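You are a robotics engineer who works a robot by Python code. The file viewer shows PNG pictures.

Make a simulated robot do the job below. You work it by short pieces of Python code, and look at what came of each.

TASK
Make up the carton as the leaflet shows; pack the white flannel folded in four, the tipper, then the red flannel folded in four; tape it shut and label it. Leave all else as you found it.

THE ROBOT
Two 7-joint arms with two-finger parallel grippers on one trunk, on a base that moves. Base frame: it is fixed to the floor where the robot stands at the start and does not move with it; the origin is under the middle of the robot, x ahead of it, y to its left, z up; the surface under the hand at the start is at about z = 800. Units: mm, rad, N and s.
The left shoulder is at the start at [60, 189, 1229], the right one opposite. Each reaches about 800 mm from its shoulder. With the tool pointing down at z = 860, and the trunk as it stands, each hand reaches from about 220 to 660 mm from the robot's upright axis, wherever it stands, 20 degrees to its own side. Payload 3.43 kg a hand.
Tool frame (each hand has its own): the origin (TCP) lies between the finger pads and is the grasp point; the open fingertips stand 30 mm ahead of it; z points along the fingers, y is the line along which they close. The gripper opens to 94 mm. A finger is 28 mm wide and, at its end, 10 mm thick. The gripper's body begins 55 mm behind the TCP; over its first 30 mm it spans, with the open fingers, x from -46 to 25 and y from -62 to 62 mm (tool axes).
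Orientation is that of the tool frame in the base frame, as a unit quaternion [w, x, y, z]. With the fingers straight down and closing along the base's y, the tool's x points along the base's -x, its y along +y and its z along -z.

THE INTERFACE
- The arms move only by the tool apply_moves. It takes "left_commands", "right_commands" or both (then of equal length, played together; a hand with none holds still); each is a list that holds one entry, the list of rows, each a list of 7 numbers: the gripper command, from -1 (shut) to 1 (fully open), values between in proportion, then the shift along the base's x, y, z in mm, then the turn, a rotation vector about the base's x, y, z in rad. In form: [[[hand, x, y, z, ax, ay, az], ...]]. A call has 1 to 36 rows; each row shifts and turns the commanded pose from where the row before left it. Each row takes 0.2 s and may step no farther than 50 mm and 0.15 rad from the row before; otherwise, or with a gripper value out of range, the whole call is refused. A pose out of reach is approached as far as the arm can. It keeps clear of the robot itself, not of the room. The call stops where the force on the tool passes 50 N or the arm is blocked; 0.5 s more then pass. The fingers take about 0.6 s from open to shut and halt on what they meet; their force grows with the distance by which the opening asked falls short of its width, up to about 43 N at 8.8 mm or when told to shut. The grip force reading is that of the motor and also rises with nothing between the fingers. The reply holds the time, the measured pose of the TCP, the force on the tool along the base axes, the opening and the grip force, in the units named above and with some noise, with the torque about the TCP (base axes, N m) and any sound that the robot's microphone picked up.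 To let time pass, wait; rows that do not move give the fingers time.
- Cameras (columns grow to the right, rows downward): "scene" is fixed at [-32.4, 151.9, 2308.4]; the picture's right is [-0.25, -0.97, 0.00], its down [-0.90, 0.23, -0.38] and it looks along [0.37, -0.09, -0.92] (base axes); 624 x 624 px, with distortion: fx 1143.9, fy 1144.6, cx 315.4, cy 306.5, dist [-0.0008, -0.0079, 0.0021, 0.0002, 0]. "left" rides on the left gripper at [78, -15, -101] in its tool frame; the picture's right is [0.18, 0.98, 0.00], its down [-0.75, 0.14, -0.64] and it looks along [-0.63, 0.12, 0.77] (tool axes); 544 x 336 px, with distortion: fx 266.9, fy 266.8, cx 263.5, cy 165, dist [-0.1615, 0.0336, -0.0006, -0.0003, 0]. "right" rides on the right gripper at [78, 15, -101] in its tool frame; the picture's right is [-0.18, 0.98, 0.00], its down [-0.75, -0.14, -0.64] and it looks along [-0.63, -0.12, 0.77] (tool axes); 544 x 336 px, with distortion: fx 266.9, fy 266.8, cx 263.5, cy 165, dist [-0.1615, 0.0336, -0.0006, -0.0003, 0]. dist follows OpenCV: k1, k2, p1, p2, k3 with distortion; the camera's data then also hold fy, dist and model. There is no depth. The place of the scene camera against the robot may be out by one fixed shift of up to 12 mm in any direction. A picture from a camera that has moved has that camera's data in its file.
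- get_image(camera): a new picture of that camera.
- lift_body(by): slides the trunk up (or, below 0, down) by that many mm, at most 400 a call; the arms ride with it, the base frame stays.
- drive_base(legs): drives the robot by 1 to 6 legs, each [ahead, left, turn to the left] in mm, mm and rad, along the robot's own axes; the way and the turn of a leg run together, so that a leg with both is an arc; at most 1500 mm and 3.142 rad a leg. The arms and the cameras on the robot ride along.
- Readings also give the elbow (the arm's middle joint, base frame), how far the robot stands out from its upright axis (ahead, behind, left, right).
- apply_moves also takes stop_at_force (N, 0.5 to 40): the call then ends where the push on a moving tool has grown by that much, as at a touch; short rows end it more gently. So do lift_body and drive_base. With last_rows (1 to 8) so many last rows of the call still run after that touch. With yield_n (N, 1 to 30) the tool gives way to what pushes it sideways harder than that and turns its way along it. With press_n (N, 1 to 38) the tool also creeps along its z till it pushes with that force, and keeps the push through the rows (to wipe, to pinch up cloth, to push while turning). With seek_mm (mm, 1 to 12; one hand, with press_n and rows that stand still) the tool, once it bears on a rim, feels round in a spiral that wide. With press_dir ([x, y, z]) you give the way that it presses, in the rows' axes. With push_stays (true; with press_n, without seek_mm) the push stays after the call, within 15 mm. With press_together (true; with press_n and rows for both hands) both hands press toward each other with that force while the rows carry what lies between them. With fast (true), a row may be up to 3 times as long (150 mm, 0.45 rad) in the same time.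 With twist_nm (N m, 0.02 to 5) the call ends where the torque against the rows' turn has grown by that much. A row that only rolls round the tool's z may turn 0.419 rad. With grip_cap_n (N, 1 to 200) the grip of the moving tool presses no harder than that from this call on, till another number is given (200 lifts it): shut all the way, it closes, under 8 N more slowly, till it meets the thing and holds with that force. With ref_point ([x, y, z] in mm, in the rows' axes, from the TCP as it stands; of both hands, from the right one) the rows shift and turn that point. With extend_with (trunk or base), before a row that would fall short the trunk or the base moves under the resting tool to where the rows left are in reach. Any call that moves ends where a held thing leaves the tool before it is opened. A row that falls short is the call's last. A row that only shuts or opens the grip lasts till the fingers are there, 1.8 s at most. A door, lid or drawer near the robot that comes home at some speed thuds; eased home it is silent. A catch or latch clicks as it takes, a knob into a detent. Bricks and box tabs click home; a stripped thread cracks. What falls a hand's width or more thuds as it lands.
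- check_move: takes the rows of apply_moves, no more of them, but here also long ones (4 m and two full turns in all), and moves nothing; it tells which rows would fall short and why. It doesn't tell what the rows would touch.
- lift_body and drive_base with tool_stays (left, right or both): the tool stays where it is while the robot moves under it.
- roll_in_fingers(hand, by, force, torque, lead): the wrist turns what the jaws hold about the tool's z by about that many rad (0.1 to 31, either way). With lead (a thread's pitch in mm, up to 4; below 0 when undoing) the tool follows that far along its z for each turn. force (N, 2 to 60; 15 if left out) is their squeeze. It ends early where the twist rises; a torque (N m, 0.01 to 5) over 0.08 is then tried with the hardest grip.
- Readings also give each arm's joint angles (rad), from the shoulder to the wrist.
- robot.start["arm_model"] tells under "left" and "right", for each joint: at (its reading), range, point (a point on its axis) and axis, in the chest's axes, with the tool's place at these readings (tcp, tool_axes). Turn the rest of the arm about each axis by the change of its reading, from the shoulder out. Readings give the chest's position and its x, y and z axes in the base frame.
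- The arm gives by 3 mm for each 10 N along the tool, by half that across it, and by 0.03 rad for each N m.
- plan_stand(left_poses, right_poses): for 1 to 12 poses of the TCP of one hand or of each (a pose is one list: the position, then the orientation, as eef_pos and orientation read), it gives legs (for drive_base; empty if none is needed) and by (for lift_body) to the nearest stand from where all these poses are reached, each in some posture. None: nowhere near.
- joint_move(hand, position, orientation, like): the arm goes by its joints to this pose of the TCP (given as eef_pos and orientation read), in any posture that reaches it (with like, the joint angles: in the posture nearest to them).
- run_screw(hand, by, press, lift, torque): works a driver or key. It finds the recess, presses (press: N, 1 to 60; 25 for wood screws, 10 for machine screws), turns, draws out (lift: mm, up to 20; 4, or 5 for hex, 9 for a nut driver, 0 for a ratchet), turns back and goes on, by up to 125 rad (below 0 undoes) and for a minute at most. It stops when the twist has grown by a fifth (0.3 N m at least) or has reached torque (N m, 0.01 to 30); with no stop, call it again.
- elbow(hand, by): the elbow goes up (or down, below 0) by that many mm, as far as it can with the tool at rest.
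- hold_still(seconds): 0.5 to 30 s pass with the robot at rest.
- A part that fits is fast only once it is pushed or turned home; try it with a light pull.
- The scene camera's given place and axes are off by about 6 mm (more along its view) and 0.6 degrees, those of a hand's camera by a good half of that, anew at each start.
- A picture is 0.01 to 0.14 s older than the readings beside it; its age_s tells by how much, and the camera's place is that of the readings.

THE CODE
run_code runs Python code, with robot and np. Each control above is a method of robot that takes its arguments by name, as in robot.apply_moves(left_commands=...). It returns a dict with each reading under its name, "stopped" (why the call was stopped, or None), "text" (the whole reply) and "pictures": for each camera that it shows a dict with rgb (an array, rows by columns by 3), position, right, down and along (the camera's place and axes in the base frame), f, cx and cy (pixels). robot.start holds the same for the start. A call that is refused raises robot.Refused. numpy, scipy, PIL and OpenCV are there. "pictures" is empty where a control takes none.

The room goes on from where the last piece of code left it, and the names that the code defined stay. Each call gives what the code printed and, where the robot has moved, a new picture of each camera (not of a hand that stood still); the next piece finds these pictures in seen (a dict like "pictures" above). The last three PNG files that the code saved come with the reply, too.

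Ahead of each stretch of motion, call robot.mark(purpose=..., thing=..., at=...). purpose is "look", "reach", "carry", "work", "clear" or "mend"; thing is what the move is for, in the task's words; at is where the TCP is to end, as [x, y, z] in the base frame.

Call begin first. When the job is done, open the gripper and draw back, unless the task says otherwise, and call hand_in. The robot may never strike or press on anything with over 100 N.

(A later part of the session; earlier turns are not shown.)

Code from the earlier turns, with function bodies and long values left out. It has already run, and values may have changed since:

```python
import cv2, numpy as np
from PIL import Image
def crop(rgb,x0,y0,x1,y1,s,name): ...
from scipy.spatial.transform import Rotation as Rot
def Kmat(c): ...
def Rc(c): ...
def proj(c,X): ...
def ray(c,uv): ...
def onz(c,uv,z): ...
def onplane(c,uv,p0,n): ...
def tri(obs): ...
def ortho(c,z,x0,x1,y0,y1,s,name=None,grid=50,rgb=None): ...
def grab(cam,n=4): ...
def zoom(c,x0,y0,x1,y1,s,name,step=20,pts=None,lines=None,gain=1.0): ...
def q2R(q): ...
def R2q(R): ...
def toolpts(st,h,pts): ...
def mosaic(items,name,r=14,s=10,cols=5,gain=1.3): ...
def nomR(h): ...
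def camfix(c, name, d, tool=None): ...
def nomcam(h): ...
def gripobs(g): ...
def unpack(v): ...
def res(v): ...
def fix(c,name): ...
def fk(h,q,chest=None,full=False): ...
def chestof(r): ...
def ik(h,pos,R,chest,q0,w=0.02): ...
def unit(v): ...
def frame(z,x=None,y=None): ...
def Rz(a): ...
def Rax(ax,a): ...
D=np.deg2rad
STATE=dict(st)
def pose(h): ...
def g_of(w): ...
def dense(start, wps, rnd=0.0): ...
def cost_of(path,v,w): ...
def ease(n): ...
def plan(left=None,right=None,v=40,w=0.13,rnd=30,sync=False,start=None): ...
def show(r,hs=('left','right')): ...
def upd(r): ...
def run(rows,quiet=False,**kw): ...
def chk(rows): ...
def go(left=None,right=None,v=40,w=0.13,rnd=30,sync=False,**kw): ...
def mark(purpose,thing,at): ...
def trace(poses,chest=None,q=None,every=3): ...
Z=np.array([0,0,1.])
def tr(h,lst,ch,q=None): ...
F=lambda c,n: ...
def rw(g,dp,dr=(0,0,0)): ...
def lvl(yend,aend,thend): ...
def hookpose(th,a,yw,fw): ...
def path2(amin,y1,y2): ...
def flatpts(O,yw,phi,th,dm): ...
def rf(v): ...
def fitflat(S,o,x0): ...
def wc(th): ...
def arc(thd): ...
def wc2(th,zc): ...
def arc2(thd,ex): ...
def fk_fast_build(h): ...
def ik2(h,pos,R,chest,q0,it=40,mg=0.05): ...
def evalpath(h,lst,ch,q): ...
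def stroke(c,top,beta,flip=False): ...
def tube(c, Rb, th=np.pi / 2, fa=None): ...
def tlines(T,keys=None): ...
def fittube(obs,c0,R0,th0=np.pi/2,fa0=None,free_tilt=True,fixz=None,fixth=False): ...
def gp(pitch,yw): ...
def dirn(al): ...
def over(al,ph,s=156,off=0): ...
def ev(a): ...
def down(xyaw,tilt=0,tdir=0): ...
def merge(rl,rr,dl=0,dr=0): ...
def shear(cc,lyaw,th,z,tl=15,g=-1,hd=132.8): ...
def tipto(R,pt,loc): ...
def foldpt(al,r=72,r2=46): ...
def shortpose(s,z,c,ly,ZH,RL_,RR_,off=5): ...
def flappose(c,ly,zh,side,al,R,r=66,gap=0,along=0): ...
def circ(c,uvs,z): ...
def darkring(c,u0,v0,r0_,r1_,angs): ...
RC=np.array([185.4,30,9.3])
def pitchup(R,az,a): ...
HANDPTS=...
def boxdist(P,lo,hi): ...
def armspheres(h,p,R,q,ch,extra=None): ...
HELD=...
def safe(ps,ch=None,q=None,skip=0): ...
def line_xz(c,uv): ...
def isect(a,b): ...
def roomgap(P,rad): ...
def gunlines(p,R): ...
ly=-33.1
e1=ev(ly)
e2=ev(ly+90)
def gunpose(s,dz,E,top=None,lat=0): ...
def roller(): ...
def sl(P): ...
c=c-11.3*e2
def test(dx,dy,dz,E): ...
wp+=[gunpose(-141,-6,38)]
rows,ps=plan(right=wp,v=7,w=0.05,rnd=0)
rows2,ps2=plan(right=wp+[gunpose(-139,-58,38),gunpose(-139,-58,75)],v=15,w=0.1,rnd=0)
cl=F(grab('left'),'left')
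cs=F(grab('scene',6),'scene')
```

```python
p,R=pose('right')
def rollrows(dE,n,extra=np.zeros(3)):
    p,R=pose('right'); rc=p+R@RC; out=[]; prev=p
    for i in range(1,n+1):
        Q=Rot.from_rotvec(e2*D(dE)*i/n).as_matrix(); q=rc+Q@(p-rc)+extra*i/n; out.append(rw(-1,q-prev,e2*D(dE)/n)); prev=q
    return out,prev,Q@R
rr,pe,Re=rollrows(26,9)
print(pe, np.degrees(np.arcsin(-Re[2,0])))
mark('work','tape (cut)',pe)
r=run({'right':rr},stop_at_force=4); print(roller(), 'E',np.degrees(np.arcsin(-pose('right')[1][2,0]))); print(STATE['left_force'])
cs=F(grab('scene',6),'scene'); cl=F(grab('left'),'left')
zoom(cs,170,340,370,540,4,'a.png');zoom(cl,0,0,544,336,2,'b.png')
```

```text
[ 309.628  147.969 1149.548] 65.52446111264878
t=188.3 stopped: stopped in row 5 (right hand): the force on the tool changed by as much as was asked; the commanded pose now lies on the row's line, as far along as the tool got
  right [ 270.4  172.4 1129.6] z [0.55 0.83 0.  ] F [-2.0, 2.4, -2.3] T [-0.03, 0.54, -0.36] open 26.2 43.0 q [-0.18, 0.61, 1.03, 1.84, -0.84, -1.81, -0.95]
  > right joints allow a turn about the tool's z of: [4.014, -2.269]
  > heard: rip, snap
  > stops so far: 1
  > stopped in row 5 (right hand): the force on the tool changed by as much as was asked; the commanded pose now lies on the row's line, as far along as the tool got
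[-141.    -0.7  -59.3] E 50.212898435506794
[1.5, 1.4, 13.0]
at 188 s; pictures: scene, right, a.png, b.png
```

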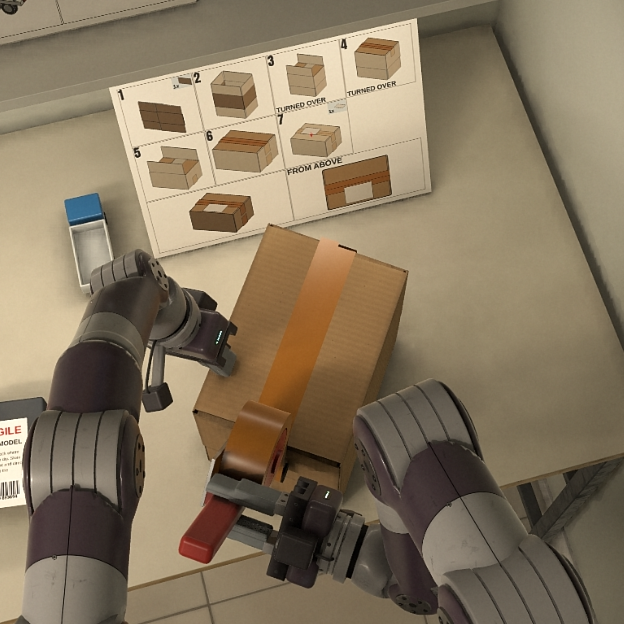

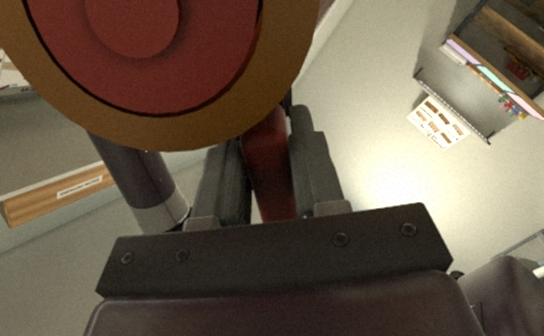

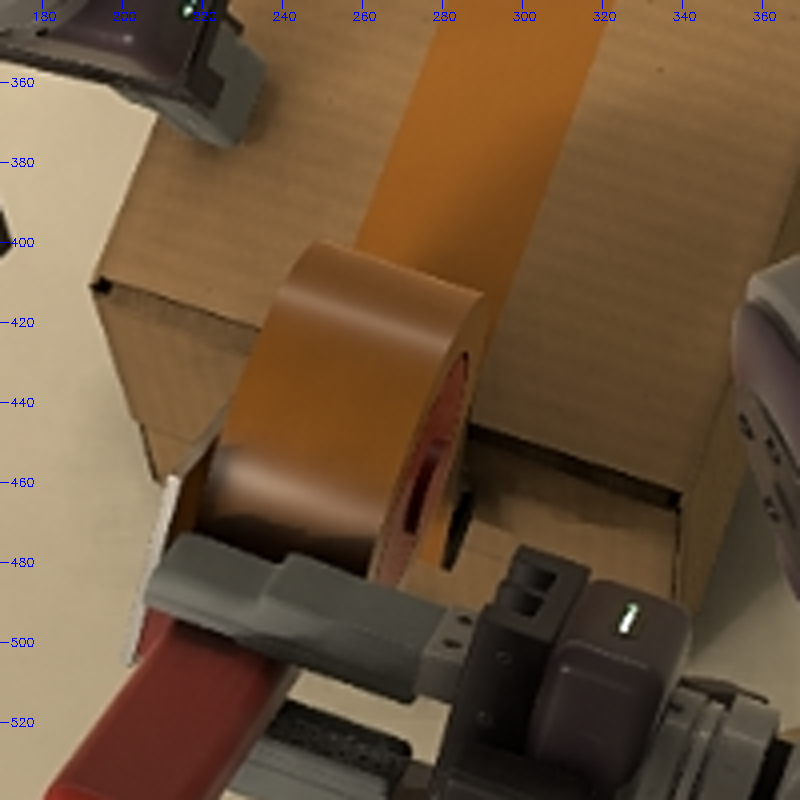

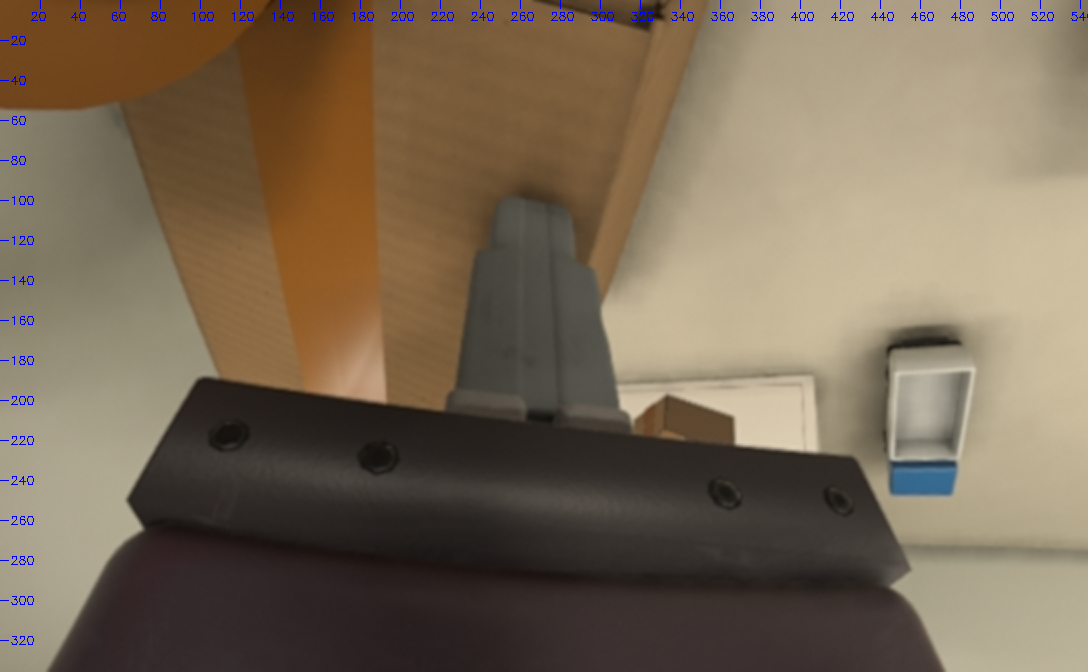

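```python
print(robot.start['stands out']); print(HANDPTS.min(0),HANDPTS.max(0))
CB=np.array([473.,47.,0]); LYB=-33.5
def chest_at(bx,by,hd,cz): return (np.array([bx,by,cz],float),Rz(D(hd)))
def turnposes(cc,ly_,z,phi,gap=0,half=93,cam0=180):
    a=ev(ly_); b=ev(ly_+90); Q=Rax(b,D(phi)); x=Rax(b,D(cam0))@a
    RL=Q@frame(-b,x=x); RR=Q@frame(b,x=x); p=np.array([cc[0],cc[1],z])
    return (p+b*(half+30+gap),RL),(p-b*(half+30+gap),RR)
def turnpath(c1,ly1,sg=1,cam0=180):
    P=[turnposes(CB,LYB,925,0,25,cam0=cam0),turnposes(CB,LYB,925,0,cam0=cam0),turnposes(CB,LYB,990,0,cam0=cam0)]
    for t in np.linspace(0,1,7)[1:]: P.append(turnposes(CB+(c1-CB)*t,LYB+(ly1-LYB)*t,1000,sg*180*t,cam0=cam0))
    P+=[turnposes(c1,ly1,900,sg*180,cam0=cam0),turnposes(c1,ly1,900,sg*180,25,cam0=cam0)]
    return [p[0] for p in P],[p[1] for p in P]
PL,PR=turnpath(np.array([470,40,0.]),-22)
res=[]
for hd in (0,-10,-15,-20,-25):
  for bx in (-40,0,20):
    for by in (200,260,320):
      for cz in (1050,1150,1250):
        ch=chest_at(bx,by,hd,cz)
        wl,Ql,_=evalpath('left',PL,ch,np.array([0,0.8,0.5,1.0,1.57,-1.6,1.5]))
        wr,Qr,_=evalpath('right',PR,ch,np.array([0,0.8,0.9,1.5,-1.57,-1.6,-1.5]))
        res.append((round(wl,1),round(wr,1),hd,bx,by,cz,Ql[1].round(2).tolist(),Ql[-1,6].round(2),Qr[1].round(2).tolist(),Qr[-1,6].round(2)))
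res.sort(key=lambda x:(x[0]+x[1]>3,-x[2],x[0]+x[1]))
for x in res[:25]: print(x)
```

```text
[400.0, 230.0, 270.0, 280.0]
[ -46.  -62. -135.] [100.  62.  30.]
(np.float64(721.1), np.float64(387.5), 0, 0, 200, 1150, [-0.33, 1.67, -0.4, 0.88, 2.81, -1.96, 1.86], np.float64(2.95), [0.79, 1.11, 0.4, 1.65, -1.78, -1.57, 1.55], np.float64(2.95))
(np.float64(732.7), np.float64(388.0), 0, 20, 200, 1050, [-0.38, 1.25, -0.0, 0.75, 2.81, -1.96, 2.03], np.float64(2.95), [0.84, 0.78, 0.38, 1.93, -1.82, -1.58, 1.62], np.float64(2.95))
(np.float64(734.8), np.float64(387.3), 0, -40, 200, 1150, [-0.3, 1.46, -0.0, 0.68, 2.81, -1.96, 1.82], np.float64(2.95), [0.71, 1.15, 0.34, 1.57, -1.7, -1.58, 1.65], np.float64(2.95))
(np.float64(738.3), np.float64(403.4), 0, 0, 200, 1050, [-0.36, 1.26, -0.0, 0.75, 2.81, -1.96, 2.01], np.float64(2.95), [0.79, 0.81, 0.36, 1.89, -1.78, -1.59, 1.66], np.float64(2.95))
(np.float64(792.5), np.float64(352.9), 0, 20, 200, 1250, [-0.31, 1.66, 0.02, 0.53, 2.81, -1.96, 1.79], np.float64(2.95), [0.84, 1.44, 0.39, 1.38, -1.82, -1.55, 1.51], np.float64(2.95))
(np.float64(745.9), np.float64(403.1), 0, -40, 200, 1250, [-0.3, 1.66, -0.0, 0.49, 2.81, -1.96, 1.81], np.float64(2.95), [0.72, 1.51, 0.29, 1.27, -1.7, -1.58, 1.65], np.float64(2.95))
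(np.float64(785.5), np.float64(376.4), 0, 20, 200, 1150, [-0.32, 1.45, 0.0, 0.76, 2.81, -1.96, 1.79], np.float64(2.95), [0.84, 1.09, 0.43, 1.68, -1.82, -1.55, 1.51], np.float64(2.95))
(np.float64(801.9), np.float64(364.3), 0, 0, 200, 1250, [-0.31, 1.66, 0.01, 0.52, 2.81, -1.96, 1.8], np.float64(2.95), [0.79, 1.46, 0.36, 1.35, -1.78, -1.57, 1.55], np.float64(2.95))
(np.float64(750.6), np.float64(439.1), 0, -40, 200, 1050, [-0.33, 1.28, -0.0, 0.74, 2.81, -1.96, 1.96], np.float64(2.95), [0.71, 0.85, 0.31, 1.79, -1.7, -1.59, 1.75], np.float64(2.95))
(np.float64(771.4), np.float64(422.9), 0, -40, 260, 1150, [-0.4, 1.48, -0.0, 0.58, 2.81, -1.96, 1.91], np.float64(2.95), [0.83, 1.22, 0.27, 1.42, -1.81, -1.62, 1.79], np.float64(2.95))
(np.float64(831.1), np.float64(374.8), 0, 20, 260, 1250, [-0.43, 1.67, 0.03, 0.4, 2.81, -1.96, 1.91], np.float64(2.95), [0.95, 1.5, 0.3, 1.24, -1.93, -1.6, 1.66], np.float64(2.95))
(np.float64(767.4), np.float64(438.7), 0, 20, 260, 1050, [-0.49, 1.5, -0.4, 0.79, 2.81, -1.96, 2.19], np.float64(2.95), [0.95, 0.85, 0.33, 1.77, -1.93, -1.64, 1.75], np.float64(2.95))
(np.float64(778.8), np.float64(434.9), 0, -40, 260, 1250, [-0.4, 1.68, -0.0, 0.4, 2.81, -1.96, 1.89], np.float64(2.95), [0.83, 1.59, 0.2, 1.11, -1.81, -1.63, 1.8], np.float64(2.95))
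(np.float64(772.3), np.float64(445.8), 0, 0, 260, 1050, [-0.47, 1.29, -0.0, 0.62, 2.81, -1.96, 2.12], np.float64(2.95), [0.9, 0.88, 0.31, 1.73, -1.88, -1.64, 1.79], np.float64(2.95))
(np.float64(832.7), np.float64(388.9), 0, 0, 260, 1150, [-0.42, 1.48, -0.0, 0.61, 2.81, -1.96, 1.92], np.float64(2.95), [0.91, 1.17, 0.33, 1.5, -1.89, -1.61, 1.7], np.float64(2.95))
(np.float64(824.2), np.float64(407.3), 0, 20, 260, 1150, [-0.44, 1.47, 0.01, 0.62, 2.81, -1.96, 1.92], np.float64(2.95), [0.95, 1.15, 0.36, 1.54, -1.93, -1.6, 1.66], np.float64(2.95))
(np.float64(839.7), np.float64(399.4), 0, 0, 260, 1250, [-0.42, 1.68, 0.02, 0.4, 2.81, -1.96, 1.9], np.float64(2.95), [0.91, 1.53, 0.27, 1.2, -1.89, -1.61, 1.71], np.float64(2.95))
(np.float64(783.3), np.float64(456.3), 0, -40, 260, 1050, [-0.45, 1.32, -0.0, 0.55, 2.81, -1.96, 2.14], np.float64(2.95), [0.83, 0.93, 0.26, 1.64, -1.8, -1.64, 1.88], np.float64(2.95))
(np.float64(804.6), np.float64(458.3), 0, -40, 320, 1150, [-0.5, 1.51, -0.0, 0.46, 2.81, -1.96, 2.01], np.float64(2.95), [0.92, 1.33, 0.19, 1.23, -1.88, -1.69, 1.94], np.float64(2.95))
(np.float64(803.1), np.float64(467.4), 0, 20, 320, 1050, [-0.64, 1.4, -0.0, 0.22, 2.81, -1.96, 2.5], np.float64(2.95), [1.03, 0.95, 0.26, 1.58, -1.99, -1.72, 1.89], np.float64(2.95))
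(np.float64(807.4), np.float64(474.3), 0, 0, 320, 1050, [-0.61, 1.39, -0.0, 0.26, 2.81, -1.96, 2.45], np.float64(2.95), [0.99, 0.98, 0.24, 1.54, -1.95, -1.72, 1.93], np.float64(2.95))
(np.float64(863.8), np.float64(433.7), 0, 20, 320, 1150, [-0.55, 1.5, 0.02, 0.44, 2.81, -1.96, 2.07], np.float64(2.95), [1.03, 1.24, 0.27, 1.36, -2.0, -1.68, 1.82], np.float64(2.95))
(np.float64(870.6), np.float64(431.8), 0, 20, 320, 1250, [-0.54, 1.7, 0.04, 0.24, 2.81, -1.96, 2.05], np.float64(2.95), [1.03, 1.61, 0.19, 1.05, -2.0, -1.69, 1.84], np.float64(2.95))
(np.float64(871.6), np.float64(440.4), 0, 0, 320, 1150, [-0.53, 1.5, 0.0, 0.45, 2.81, -1.96, 2.05], np.float64(2.95), [0.99, 1.27, 0.24, 1.32, -1.96, -1.69, 1.85], np.float64(2.95))
(np.float64(817.6), np.float64(495.9), 0, -40, 320, 1050, [-0.52, 1.53, -0.4, 0.73, 2.81, -1.96, 2.13], np.float64(2.95), [0.92, 1.04, 0.19, 1.45, -1.87, -1.72, 2.01], np.float64(2.95))
at 188 s; pictures: none, as the robot has not moved
```

```python
def bestseed(h,p,R,ch,q0):
    out=[]
    for j7 in (-2.4,-0.8,0.8,2.4):
        q=np.array(q0,float); q[6]=j7
        q,a,b,_=ik2(h,p,R,ch,q,it=80); out.append((a+200*b,q))
    out.sort(key=lambda x:x[0]); return out[0]
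ch=chest_at(0,260,-20,1150)
for cam0 in (0,90,180,270):
    (pl,Rl),(pr,Rr)=turnposes(CB,LYB,925,0,cam0=cam0)
    a=bestseed('left',pl,Rl,ch,[0,0.9,0.4,1.0,1.57,-1.6,0]); b=bestseed('right',pr,Rr,ch,[0.6,0.9,0.4,1.4,-1.57,-1.6,0])
    print(cam0,Rl[:,0].round(2),round(a[0],1),a[1].round(2),round(b[0],1),b[1].round(2))
for hd,bx,by in ((-20,0,260),(-33,0,340),(-15,0,260),(-25,0,300)):
    ch=chest_at(bx,by,hd,1150); print(hd,bx,by,[ (np.linalg.norm((p-205*R[:,2])-(ch[0]+ch[1]@np.array([58,188*s,0])))).round() for (p,R),s in zip(turnposes(CB,LYB,925,0,25),(1,-1))])
```

```text
0 [ 0.83 -0.55  0.  ] 0.1 [ 0.17  2.1  -0.24  0.08 -1.73 -1.95 -0.4 ] 0.0 [ 0.41  1.15  0.47  1.21 -1.74 -1.62 -1.26]
90 [ 0. -0. -1.] 0.2 [ 0.17  2.13 -0.29  0.11 -1.73 -1.95  1.17] 0.0 [ 0.41  1.07  0.67  1.04 -1.74 -1.63  0.35]
180 [-0.83  0.55 -0.  ] 132.3 [ 0.16  2.17 -0.4   0.08 -1.67 -1.95 -2.95] 0.0 [ 0.41  1.28  0.18  1.41 -1.74 -1.62  1.83]
270 [-0.  0.  1.] 0.1 [ 0.17  2.12 -0.28  0.1  -1.73 -1.95 -1.97] 0.0 [ 0.41  1.16  0.47  1.21 -1.74 -1.62 -2.84]
-20 0 260 [np.float64(598.0), np.float64(480.0)]
-33 0 340 [np.float64(577.0), np.float64(565.0)]
-15 0 260 [np.float64(612.0), np.float64(470.0)]
-25 0 300 [np.float64(590.0), np.float64(518.0)]
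at 188 s; pictures: none, as the robot has not moved
```

```python
def jway(h,qa,qb,ch,pa=None,pb=None,n=10,g=-1,prof=None):
    """waypoints along a joint interpolation, corrected to meet pa/pb (pose tuples) exactly"""
    qa=np.array(qa,float); qb=np.array(qb,float); Ta,Ra=fk(h,qa,ch); Tb,Rb=fk(h,qb,ch)
    da=(pa[0]-Ta) if pa else np.zeros(3); db=(pb[0]-Tb) if pb else np.zeros(3)
    ra=Rot.from_matrix(pa[1]@Ra.T).as_rotvec() if pa else np.zeros(3); rb=Rot.from_matrix(pb[1]@Rb.T).as_rotvec() if pb else np.zeros(3)
    out=[]
    for t in np.linspace(0,1,n+1)[1:]:
        tt=t if prof is None else prof(t)
        T,R=fk(h,qa+(qb-qa)*tt,ch); out.append((T+da*(1-t)+db*t,Rot.from_rotvec(ra*(1-t)+rb*t).as_matrix()@R,g))
    return out
TSTAND=(45,300,-25)
for cz in (1150,1200,1250):
    ch=chest_at(*TSTAND,cz)
    PL,PR=turnpath(np.array([472,42,0.]),-24,sg=-1,cam0=120)
    wl,Ql,PTl=evalpath('left',PL,ch,np.array([0.1,1.1,0.3,1.0,-1.7,-1.8,1.7])); wr,Qr,PTr=evalpath('right',PR,ch,np.array([0.5,1.1,0.4,1.2,-1.7,-1.7,0.85]))
    print(cz,round(wl,1),round(wr,1)); print(Ql[[0,1,2,5,8,9,10]].round(2)); print(Qr[[0,1,2,5,8,9,10]].round(2))
```

```text
1150 0.2 0.1
[[ 0.23  1.41  0.33  0.75 -1.87 -1.8   1.15]
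 [ 0.18  1.37  0.36  0.79 -1.84 -1.76  1.12]
 [ 0.18  1.13  0.42  0.94 -1.84 -1.76  1.14]
 [ 0.19  0.93  0.71  0.89 -1.78 -1.72 -0.45]
 [ 0.2   0.75  1.03  0.75 -1.72 -1.67 -2.01]
 [ 0.2   1.14  0.92  0.53 -1.72 -1.67 -2.07]
 [ 0.25  1.17  0.89  0.51 -1.77 -1.7  -2.06]]
[[ 0.5   1.21  0.41  1.15 -1.9  -1.7   0.88]
 [ 0.44  1.19  0.43  1.18 -1.85 -1.67  0.86]
 [ 0.44  0.98  0.44  1.33 -1.84 -1.68  0.9 ]
 [ 0.43  0.96  0.56  1.1  -1.89 -1.75 -0.55]
 [ 0.41  0.99  0.68  0.81 -1.91 -1.83 -1.99]
 [ 0.41  1.37  0.56  0.57 -1.92 -1.82 -2.02]
 [ 0.45  1.43  0.5   0.52 -1.95 -1.87 -1.98]]
1200 0.2 0.1
[[ 0.23  1.65  0.23  0.56 -1.86 -1.81  1.2 ]
 [ 0.18  1.59  0.28  0.61 -1.83 -1.77  1.16]
 [ 0.18  1.3   0.41  0.8  -1.84 -1.76  1.13]
 [ 0.19  1.08  0.73  0.73 -1.78 -1.71 -0.46]
 [ 0.2   0.91  1.08  0.54 -1.72 -1.67 -2.01]
 [ 0.2   1.39  0.84  0.31 -1.72 -1.67 -2.03]
 [ 0.25  1.42  0.81  0.3  -1.76 -1.71 -2.02]]
[[ 0.5   1.39  0.37  1.   -1.9  -1.7   0.88]
 [ 0.44  1.37  0.39  1.03 -1.85 -1.67  0.86]
 [ 0.44  1.14  0.44  1.21 -1.85 -1.67  0.87]
 [ 0.43  1.11  0.55  0.98 -1.89 -1.74 -0.58]
 [ 0.41  1.15  0.67  0.67 -1.92 -1.83 -2.  ]
 [ 0.41  1.64  0.42  0.38 -1.91 -1.84 -1.96]
 [ 0.46  1.73  0.32  0.33 -1.93 -1.89 -1.91]]
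1250 76.8 17.7
[[ 0.23  2.19 -0.24  0.29 -1.81 -1.86  1.39]
 [ 0.18  2.28 -0.28  0.18 -1.76 -1.84  1.46]
 [ 0.17  2.32 -0.4   0.08 -1.7  -1.92  1.65]
 [ 0.17  2.32 -0.4   0.08 -1.66 -1.92  0.08]
 [ 0.18  2.35 -0.4   0.08 -1.63 -1.9  -1.51]
 [ 0.19  2.5  -0.4   0.08 -1.67 -1.77 -1.66]
 [ 0.25  2.5  -0.4   0.08 -1.7  -1.8  -1.66]]
[[ 0.5   1.61  0.3   0.82 -1.89 -1.71  0.91]
 [ 0.44  1.58  0.33  0.85 -1.85 -1.68  0.89]
 [ 0.44  1.31  0.42  1.06 -1.85 -1.67  0.86]
 [ 0.43  1.29  0.54  0.82 -1.89 -1.74 -0.58]
 [ 0.41  1.36  0.63  0.48 -1.91 -1.83 -1.98]
 [ 0.41  2.2  -0.21  0.34 -1.87 -1.87 -1.85]
 [ 0.46  2.13 -0.18  0.42 -1.93 -1.9  -1.9 ]]
at 188 s; pictures: none, as the robot has not moved
```

```python
ch0=chestof(STATE); b0=np.array([*STATE['robot x, y, heading'][:2],0])
qL=np.array(STATE['left_joint angles']); qR=np.array(STATE['right_joint angles'])
pl,Rl=pose('left'); pr,Rr=pose('right')
# left staging = pre-grip pose at the turning stand, 130 mm higher and 25 farther out, carried back to the present base
(pgl,Rgl),(pgr,Rgr)=turnposes(CB,LYB,925,0,45,cam0=120)
Q=Rz(D(-TSTAND[2])); rel=Q@(pgl-np.array([TSTAND[0],TSTAND[1],0])); print('rel',rel)
pLs=b0+[rel[0]-25,rel[1]+25,1225]; RLs=Q@Rgl
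pl1=pl+e2*25+Z*70
q1,a,b,_=ik2('left',pl1,Rl,ch0,qL); q2,a2,b2,_=ik2('left',pLs,RLs,ch0,[0.25,0.9,0.5,1.0,-1.8,-1.8,1.2]); print(q1.round(2),a,q2.round(2),a2,b2)
wl=[(pl+Z*25+e2*5,Rl,-1),(pl1,Rl,-1)]+jway('left',q1,q2,ch0,(pl1,Rl),(pLs,RLs),n=14)
for w in wl: print(w[0].round(),w[1][:,2].round(2))
def gunR(az,E=90):
    z=ev(az); return frame(z,x=-(Z*np.sin(D(E))-ev(az-90)*np.cos(D(E))))
print(np.allclose(gunR(ly+90,50),gunpose(0,0,50)[1]))
wr=[gunpose(-165,-50,50),gunpose(-175,10,55),(np.array([300,60,1235.]),gunR(35,75),-1),(np.array([360,-90,1250.]),gunR(5,90),-1),(np.array([425,-205,1240.]),gunR(-21,90),-1)]
rowsR,psR=plan(right=wr,v=35,w=0.12); rowsL,psL=plan(left=wl,v=35,w=0.13,rnd=10)
print(len(rowsR['right']),len(rowsL['left']))
chk(rowsR); chk(rowsL)
w_,Qr,_=evalpath('right',[p[:2] for p in psR['right']],ch0,qR); print(w_); print(Qr[::2].round(2))
w_,Ql,_=evalpath('left',[p[:2] for p in psL['left']],ch0,qL); print(w_); print(Ql[::2].round(2))
```

```text
rel [519.654 117.739 925.   ]
[-0.19  1.21 -0.4   1.46  0.45  0.91 -0.66] 4.7603248541017145 [ 0.33  0.9   0.51  1.01 -1.93 -1.88  1.2 ] 0.006914189449495555 2.340266367355318e-05
[ 464.  160. 1074.] [-0.09 -0.34 -0.94]
[ 475.  177. 1120.] [-0.09 -0.34 -0.94]
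[ 518.  224. 1108.] [ 0.1  -0.2  -0.97]
[ 559.  265. 1109.] [ 0.3  -0.1  -0.95]
[ 597.  299. 1119.] [ 0.48 -0.03 -0.88]
[ 629.  322. 1137.] [ 0.64 -0.01 -0.77]
[ 653.  333. 1157.] [ 0.77 -0.05 -0.64]
[ 667.  334. 1178.] [ 0.85 -0.14 -0.51]
[ 670.  327. 1196.] [ 0.88 -0.26 -0.39]
[ 661.  313. 1210.] [ 0.86 -0.42 -0.28]
[ 640.  298. 1218.] [ 0.79 -0.58 -0.21]
[ 608.  284. 1222.] [ 0.66 -0.74 -0.15]
[ 566.  275. 1222.] [ 0.49 -0.87 -0.11]
[ 516.  274. 1222.] [ 0.29 -0.95 -0.08]
[ 462.  282. 1222.] [ 0.07 -1.   -0.05]
[ 408.  300. 1225.] [-0.15 -0.99 -0.  ]
True
17 27
17 rows: every row is in reach
27 rows: left hand would fall short: row 19, 20, 21, 22, 23, 24, 25, 26, 27 (row 19: joint 4, 6 at its end (1 is at the shoulder); short by 20.0 mm and 0.122 rad; another posture of the arm reaches the last pose; with extend_with the robot looks for a place from which the rows are in reach)
0.019983224679884018
[[-0.24  0.59  1.04  1.89 -0.78 -1.84 -0.95]
 [-0.24  0.36  0.95  2.12 -0.76 -1.79 -0.8 ]
 [-0.06  0.31  0.92  2.21 -0.78 -1.8  -0.65]
 [ 0.12  0.27  0.86  2.28 -0.78 -1.77 -0.48]
 [ 0.26  0.28  0.82  2.29 -0.72 -1.77 -0.34]
 [ 0.34  0.28  0.76  2.28 -0.6  -1.74 -0.18]
 [ 0.38  0.31  0.69  2.24 -0.41 -1.66 -0.04]
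 [ 0.37  0.38  0.63  2.13 -0.17 -1.57 -0.  ]
 [ 0.36  0.45  0.59  2.02  0.01 -1.48 -0.  ]]
218.31656691007169
[[-0.22  1.07  0.12  1.11  0.46  0.91 -0.65]
 [-0.18  1.13 -0.21  1.32  0.4   0.91 -0.62]
 [-0.14  1.16 -0.22  1.28  0.22  0.75 -0.49]
 [-0.09  1.16 -0.22  1.29  0.06  0.51 -0.37]
 [-0.05  1.16 -0.21  1.3  -0.06  0.25 -0.3 ]
 [ 0.    0.85  0.54  0.79  0.65  0.1  -1.05]
 [ 0.05  0.79  1.07  0.08  1.19  0.27 -1.6 ]
 [ 0.1   0.79  1.09  0.08  1.66  0.52 -2.07]
 [ 0.15  0.79  1.11  0.09  1.7   0.81 -2.1 ]
 [ 0.15  0.63  1.31  0.08  1.67  0.91 -2.03]
 [ 0.12  0.37  1.6   0.08  1.61  0.91 -1.93]
 [ 0.1   0.34  1.61  0.08  1.48  0.91 -1.75]
 [ 0.16  0.89 -0.4   2.15  1.45  0.91 -2.24]
 [ 0.19  0.64 -0.    2.06  1.35  0.91 -2.22]]
at 188 s; pictures: scene
```

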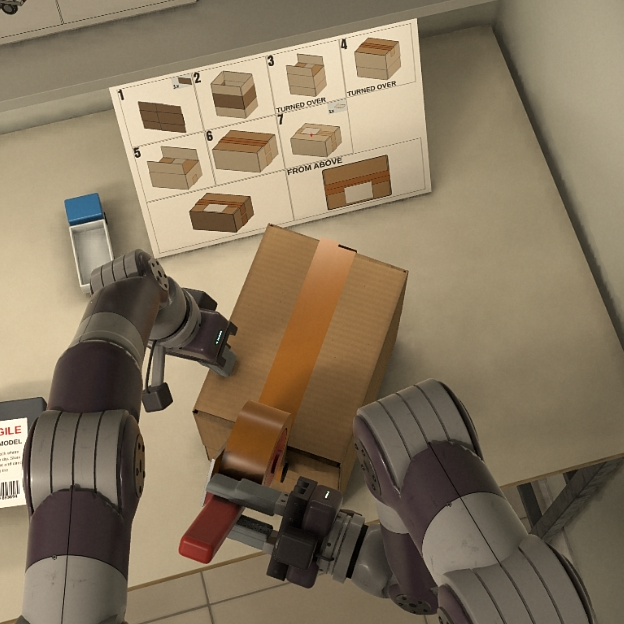

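```python
pl1=pl+e2*22+Z*55
q1,a,b,_=ik2('left',pl1,Rl,ch0,qL); print(q1.round(2),a)
qm1=np.array([-0.02,0.85,0.25,1.35,0.0,0.3,-0.2]); qm2=np.array([0.08,0.8,0.45,1.3,0.0,-0.6,0.1]); qm3=np.array([0.2,0.82,0.5,1.2,-0.7,-1.15,0.5])
wl=[(pl+Z*25+e2*5,Rl,-1),(pl1,Rl,-1)]+jway('left',q1,qm1,ch0,(pl1,Rl),None,n=4)+jway('left',qm1,qm2,ch0,n=4)+jway('left',qm2,qm3,ch0,n=4)+jway('left',qm3,q2,ch0,None,(pLs,RLs),n=6)
for w in wl[::2]: print(w[0].round(),w[1][:,2].round(2))
rowsL,psL=plan(left=wl,v=40,w=0.135,rnd=10); chk(rowsL)
w_,Ql,_=evalpath('left',[p[:2] for p in psL['left']],ch0,qL); print(w_); print(Ql[::2].round(2))
rowsR,psR=plan(right=wr,v=25,w=0.08)
rows=merge(rowsL['left'],rowsR['right'])
n=len(rows['left']); ps={'left':psL['left']+[psL['left'][-1]]*(n-len(psL['left'])),'right':psR['right']+[psR['right'][-1]]*(n-len(psR['right']))}
chk(rows); safe(ps)
def boxgap(ps,cc,ly_,z1,half=(133,93),ch=None,q=None,skip=0):
    ch=ch or chestof(STATE); out={}
    for h in ps:
        qq=np.array((q or {}).get(h,STATE[h+'_joint angles'])); g=[]
        for p,R,*_ in ps[h]:
            qq,e,P,rad=armspheres(h,p,R,qq,ch,HELD[h]); Pl=(P-[cc[0],cc[1],0])@Rz(D(ly_))
            g.append(round(float((boxdist(Pl,np.array([-half[0],-half[1],800]),np.array([half[0],half[1],z1]))-rad).min())))
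        out[h]=g
    print('box gaps',out); return out
_=boxgap(ps,c+[4,-3,0],ly,1026)
```

```text
[-0.19  1.11 -0.14  1.31  0.45  0.91 -0.66] 3.9345758646117264
[ 464.  160. 1074.] [-0.09 -0.34 -0.94]
[ 491.  219. 1092.] [ 0.03 -0.24 -0.97]
[ 517.  300. 1082.] [ 0.27 -0.07 -0.96]
[ 557.  347. 1093.] [ 0.56  0.   -0.83]
[ 603.  379. 1132.] [ 0.84  0.04 -0.55]
[ 625.  392. 1185.] [ 0.97 -0.01 -0.24]
[ 624.  368. 1227.] [ 0.96 -0.27 -0.01]
[ 593.  326. 1250.] [ 0.8  -0.59  0.12]
[ 531.  290. 1249.] [ 0.47 -0.87  0.11]
[ 450.  287. 1233.] [ 0.06 -1.    0.04]
30 rows: every row is in reach
7.456782220034329
[[-0.22  1.09  0.08  1.14  0.46  0.91 -0.65]
 [-0.16  1.15 -0.21  1.34  0.35  0.84 -0.56]
 [-0.09  1.1  -0.18  1.46  0.19  0.57 -0.4 ]
 [-0.02  1.04 -0.14  1.59  0.01  0.25 -0.21]
 [ 0.01  1.04 -0.12  1.6  -0.02 -0.03 -0.09]
 [ 0.04  1.04 -0.1   1.62 -0.01 -0.31 -0.01]
 [ 0.07  1.05 -0.08  1.64 -0.   -0.59  0.08]
 [ 0.12  1.06 -0.07  1.62 -0.2  -0.83  0.2 ]
 [ 0.16  1.08 -0.07  1.6  -0.46 -1.04  0.34]
 [ 0.2   1.09 -0.08  1.58 -0.72 -1.22  0.47]
 [ 0.23  1.11 -0.09  1.55 -0.97 -1.36  0.6 ]
 [ 0.26  1.13 -0.1   1.52 -1.22 -1.49  0.72]
 [ 0.28  1.15 -0.11  1.49 -1.46 -1.61  0.85]
 [ 0.3   1.16 -0.12  1.47 -1.69 -1.72  0.97]
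 [ 0.32  1.18 -0.12  1.44 -1.91 -1.82  1.09]]
30 rows: every row is in reach
gaps {('left', 'shelf'): (21, 16), ('left', 'ik'): (-7, 1), 'arms': (47, 0)}
box gaps {'left': [8, 42, 46, 67, 98, 121, 132, 143, 156, 171, 175, 180, 187, 197, 208, 215, 220, 222, 221, 218, 216, 212, 205, 201, 199, 201, 205, 197, 192, 191], 'right': [9, 23, 29, 29, 24, 17, 11, 7, 5, 7, 9, 11, 14, 20, 27, 35, 43, 52, 60, 69, 78, 88, 99, 104, 104, 104, 104, 104, 104, 104]}
at 188 s; pictures: scene
```

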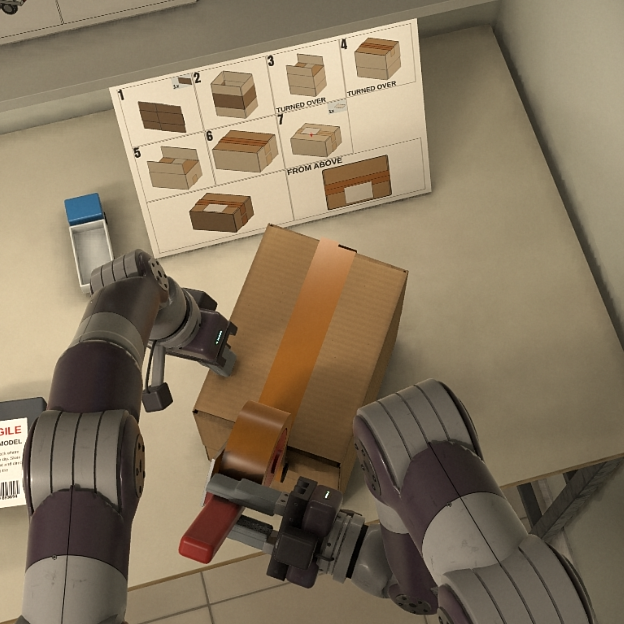

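```python
wr=[gunpose(-168,-50,50),gunpose(-185,15,55),(np.array([285,65,1245.]),gunR(38,73),-1),(np.array([350,-90,1255.]),gunR(5,90),-1),(np.array([425,-205,1240.]),gunR(-21,90),-1)]
rowsR,psR=plan(right=wr,v=35,w=0.12); chk(rowsR); safe(psR); g=boxgap(psR,c+[4,-3,0],ly,1026)
if min(g['right'][1:])>12:
    mark('carry','tape gun',wr[-1][0])
    r=run({'right':rowsR['right'][:4]})
    cs=F(grab('scene',6),'scene'); zoom(cs,170,340,370,540,4,'a.png',gain=1.2)
```

```text
17 rows: every row is in reach
gaps {'arms': (38, 0)}
box gaps {'right': [14, 33, 39, 34, 24, 19, 18, 20, 24, 32, 41, 52, 62, 72, 84, 97, 104]}
t=189.5 stopped: None
  right [ 255.7  159.4 1220.2] z [0.61 0.79 0.01] F [-1.2, 1.8, -1.8] T [-0.11, 0.45, -0.31] open 26.2 43.0 q [-0.18, 0.28, 0.94, 2.21, -0.76, -1.8, -0.74]
  > right joints allow a turn about the tool's z of: [3.84, -2.443]
  > stops so far: 1
at 189 s; pictures: scene, right, a.png
```

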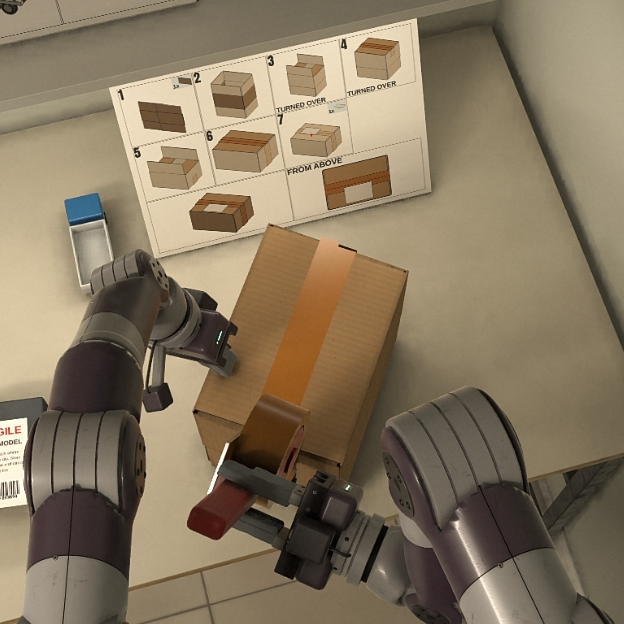

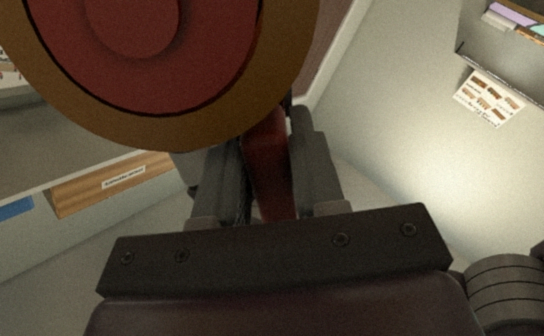

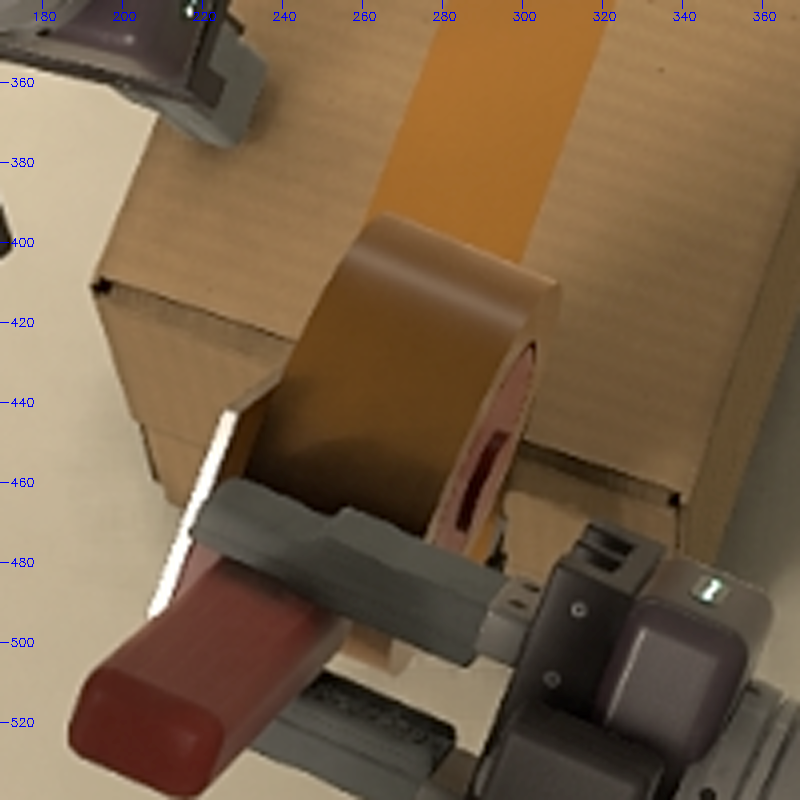

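```python
r=run({'right':rowsR['right'][4:]})
cs=F(grab('scene',6),'scene'); zoom(cs,170,340,370,540,4,'a.png',gain=1.2)
```

```text
t=193.2 stopped: None
  right [ 425.6 -204.6 1239.9] z [ 0.93 -0.36  0.  ] F [-0.3, -0.1, -2.5] T [0.19, 0.25, 0.0] open 26.2 42.4 q [0.36, 0.42, 0.62, 2.0, 0.0, -1.48, 0.0]
  > right joints allow a turn about the tool's z of: [2.967, -2.967]
  > stops so far: 1
at 193 s; pictures: scene, right, a.png
```

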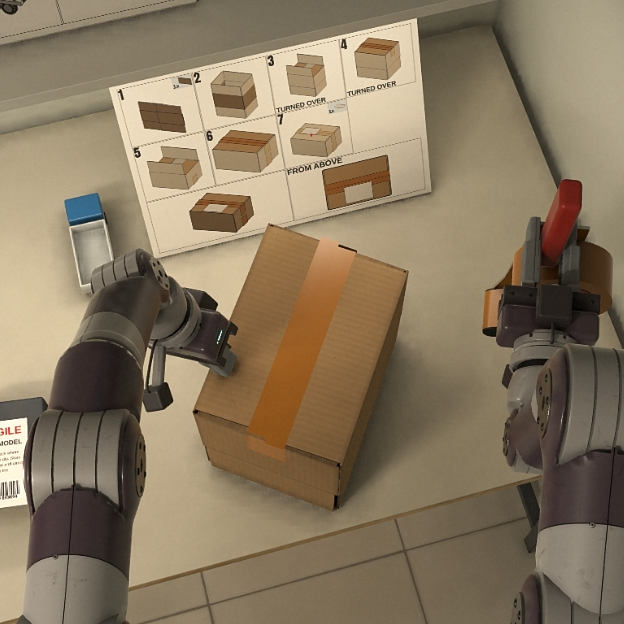

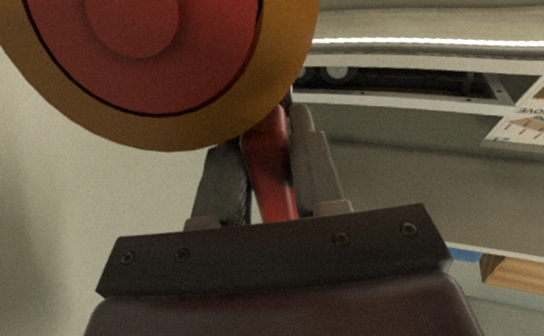

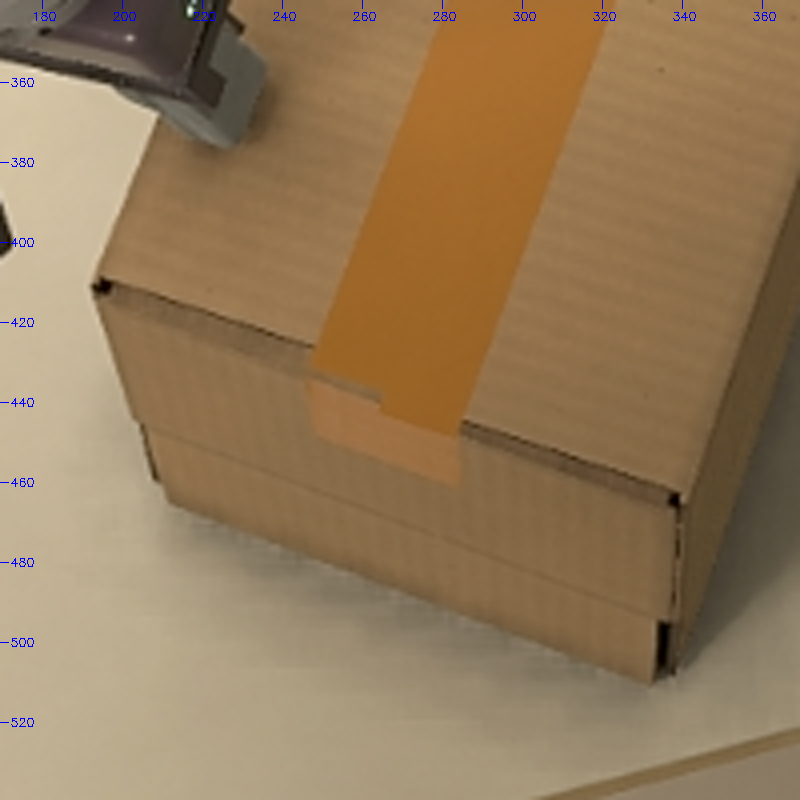

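```python
cs=F(grab('scene',16),'scene')
im=cs['rgb'][225:470,230:380].astype(float); 
im2=np.clip((im-[130,80,20])*3,0,255).astype(np.uint8)
Image.fromarray(np.hstack([cv2.resize(x,None,fx=4,fy=4,interpolation=cv2.INTER_CUBIC) for x in (im.astype(np.uint8),im2)])).save('a.png')
cl=F(grab('left',8),'left'); zoom(cl,40,0,340,200,3,'b.png')
```

```text
at 193 s; pictures: a.png, b.png
```

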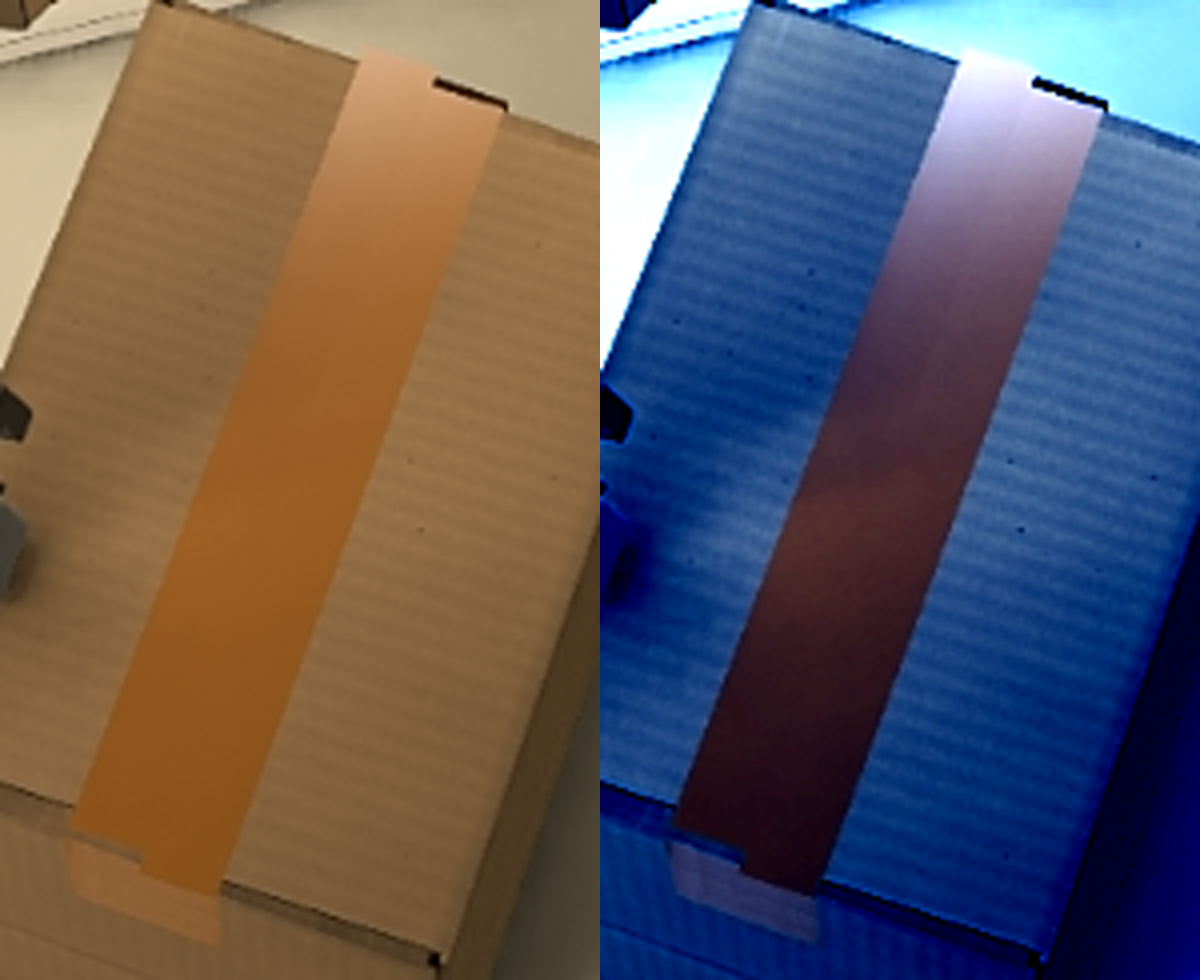

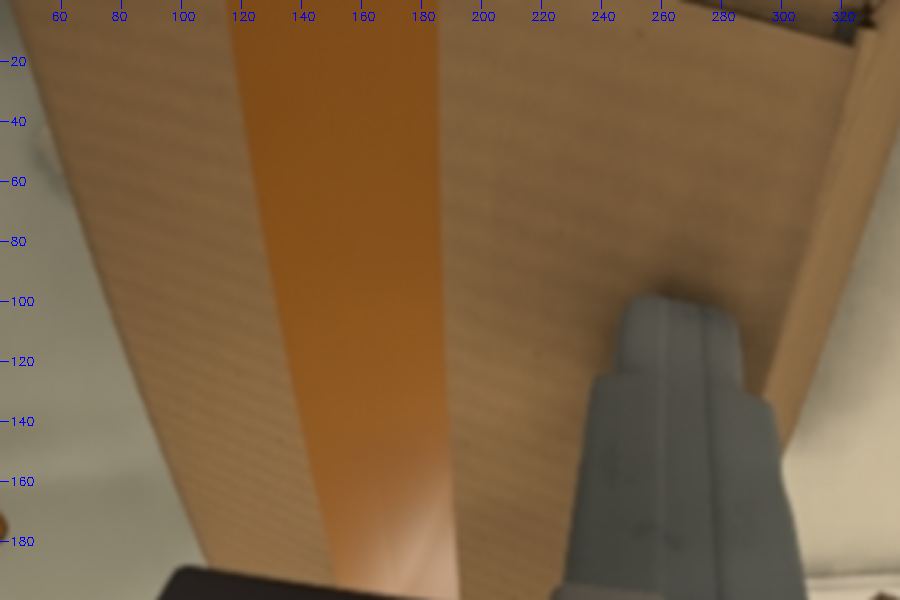

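```python
pl,Rl=pose('left'); tipnow=pl+Rl@[0,0,30]; print(Rl.round(2),(tipnow-c)@e1,(tipnow-c)@e2)
d=(-88-(tipnow-c)@e1)*e1+(-6-(tipnow-c)@e2)*e2
rows,ps=plan(left=[(pl+Z*14+d*0.1,Rl,-1),(pl+Z*14+d*0.85,Rl,-1),(pl+Z*7+d,Rl,-1)],v=25,rnd=8); 
ck=chk(rows)
if 'every row' in ck['text']:
    mark('mend','tape (bottom seam)',pl+d)
    r=run(rows)
    r=run({'left':[rw(-1,[0,0,-3])]*4},stop_at_force=7)
    pl,Rl=pose('left'); qL=np.array(STATE['left_joint angles']); ch0=chestof(STATE)
    pl1=pl+e2*45+Z*50
    q1,a,b,_=ik2('left',pl1,Rl,ch0,qL); print(q1.round(2),a)
    qm1=np.array([-0.05,0.85,0.3,1.42,0.0,0.2,-0.2]); qm2=np.array([0.08,0.8,0.52,1.38,0.0,-0.65,0.1]); qm3=np.array([0.2,0.84,0.55,1.28,-0.7,-1.15,0.5])
    wl=[(pl+Z*25+e2*8,Rl,-1),(pl1,Rl,-1)]+jway('left',q1,qm1,ch0,(pl1,Rl),None,n=4)+jway('left',qm1,qm2,ch0,n=4)+jway('left',qm2,qm3,ch0,n=4)+jway('left',qm3,q2,ch0,None,(pLs,RLs),n=6)
    wl=[(w[0],w[1],-1 if i<8 else g_of(50)) for i,w in enumerate(wl)]
    rowsL,psL=plan(left=wl,v=45,w=0.14,rnd=10); chk(rowsL); safe(psL); _=boxgap(psL,c+[4,-3,0],ly,1026)
    w_,Ql,_=evalpath('left',[p[:2] for p in psL['left']],ch0,qL); print(w_); print(Ql[::3].round(2))
```

```text
[[-0.84  0.53 -0.1 ]
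 [ 0.53  0.78 -0.34]
 [-0.1  -0.33 -0.94]] -64.69510269326892 70.58240457294683
5 rows: every row is in reach
t=194.7 stopped: None
  left [ 399.8  103.8 1051.2] z [-0.09 -0.33 -0.94] F [1.0, 2.6, 2.1] T [-0.19, 0.07, -0.02] open 0.0 11.1 q [-0.37, 0.81, 0.48, 1.15, 0.54, 0.73, -0.62]
  > left joints allow a turn about the tool's z of: [2.443, -3.665]
  > stops so far: 1
t=195.8 stopped: stopped in row 3 (left hand): the force on the tool changed by as much as was asked; the commanded pose now lies on the row's line, as far along as the tool got
  left [ 399.8  103.6 1050.9] z [-0.1  -0.33 -0.94] F [1.2, 1.3, 2.6] T [-0.09, 0.17, -0.05] open 0.0 11.1 q [-0.37, 0.82, 0.48, 1.15, 0.54, 0.74, -0.62]
  > left joints allow a turn about the tool's z of: [2.443, -3.665]
  > stops so far: 1
  > stopped in row 3 (left hand): the force on the tool changed by as much as was asked; the commanded pose now lies on the row's line, as far along as the tool got
[-0.28  0.77  0.42  1.14  0.47  0.87 -0.61] 0.07526254158659217
28 rows: every row is in reach
gaps {('left', 'shelf'): (76, 17)}
box gaps {'left': [11, 36, 23, 22, 62, 83, 95, 107, 121, 137, 148, 154, 162, 169, 174, 177, 178, 180, 182, 183, 181, 181, 184, 189, 197, 192, 191, 191]}
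0.16210705832866285
[[-0.35  0.78  0.46  1.16  0.52  0.78 -0.6 ]
 [-0.19  0.76  0.46  1.18  0.29  0.63 -0.45]
 [-0.04  0.73  0.56  1.24  0.01  0.18 -0.19]
 [ 0.02  0.71  0.66  1.22 -0.01 -0.23 -0.02]
 [ 0.09  0.7   0.75  1.2  -0.08 -0.65  0.15]
 [ 0.17  0.73  0.75  1.14 -0.53 -0.97  0.43]
 [ 0.22  0.78  0.71  1.1  -0.93 -1.25  0.66]
 [ 0.26  0.82  0.65  1.05 -1.3  -1.49  0.86]
 [ 0.3   0.85  0.59  1.01 -1.66 -1.72  1.06]
 [ 0.33  0.88  0.54  0.98 -1.93 -1.88  1.2 ]]
at 196 s; pictures: scene, right, left
```

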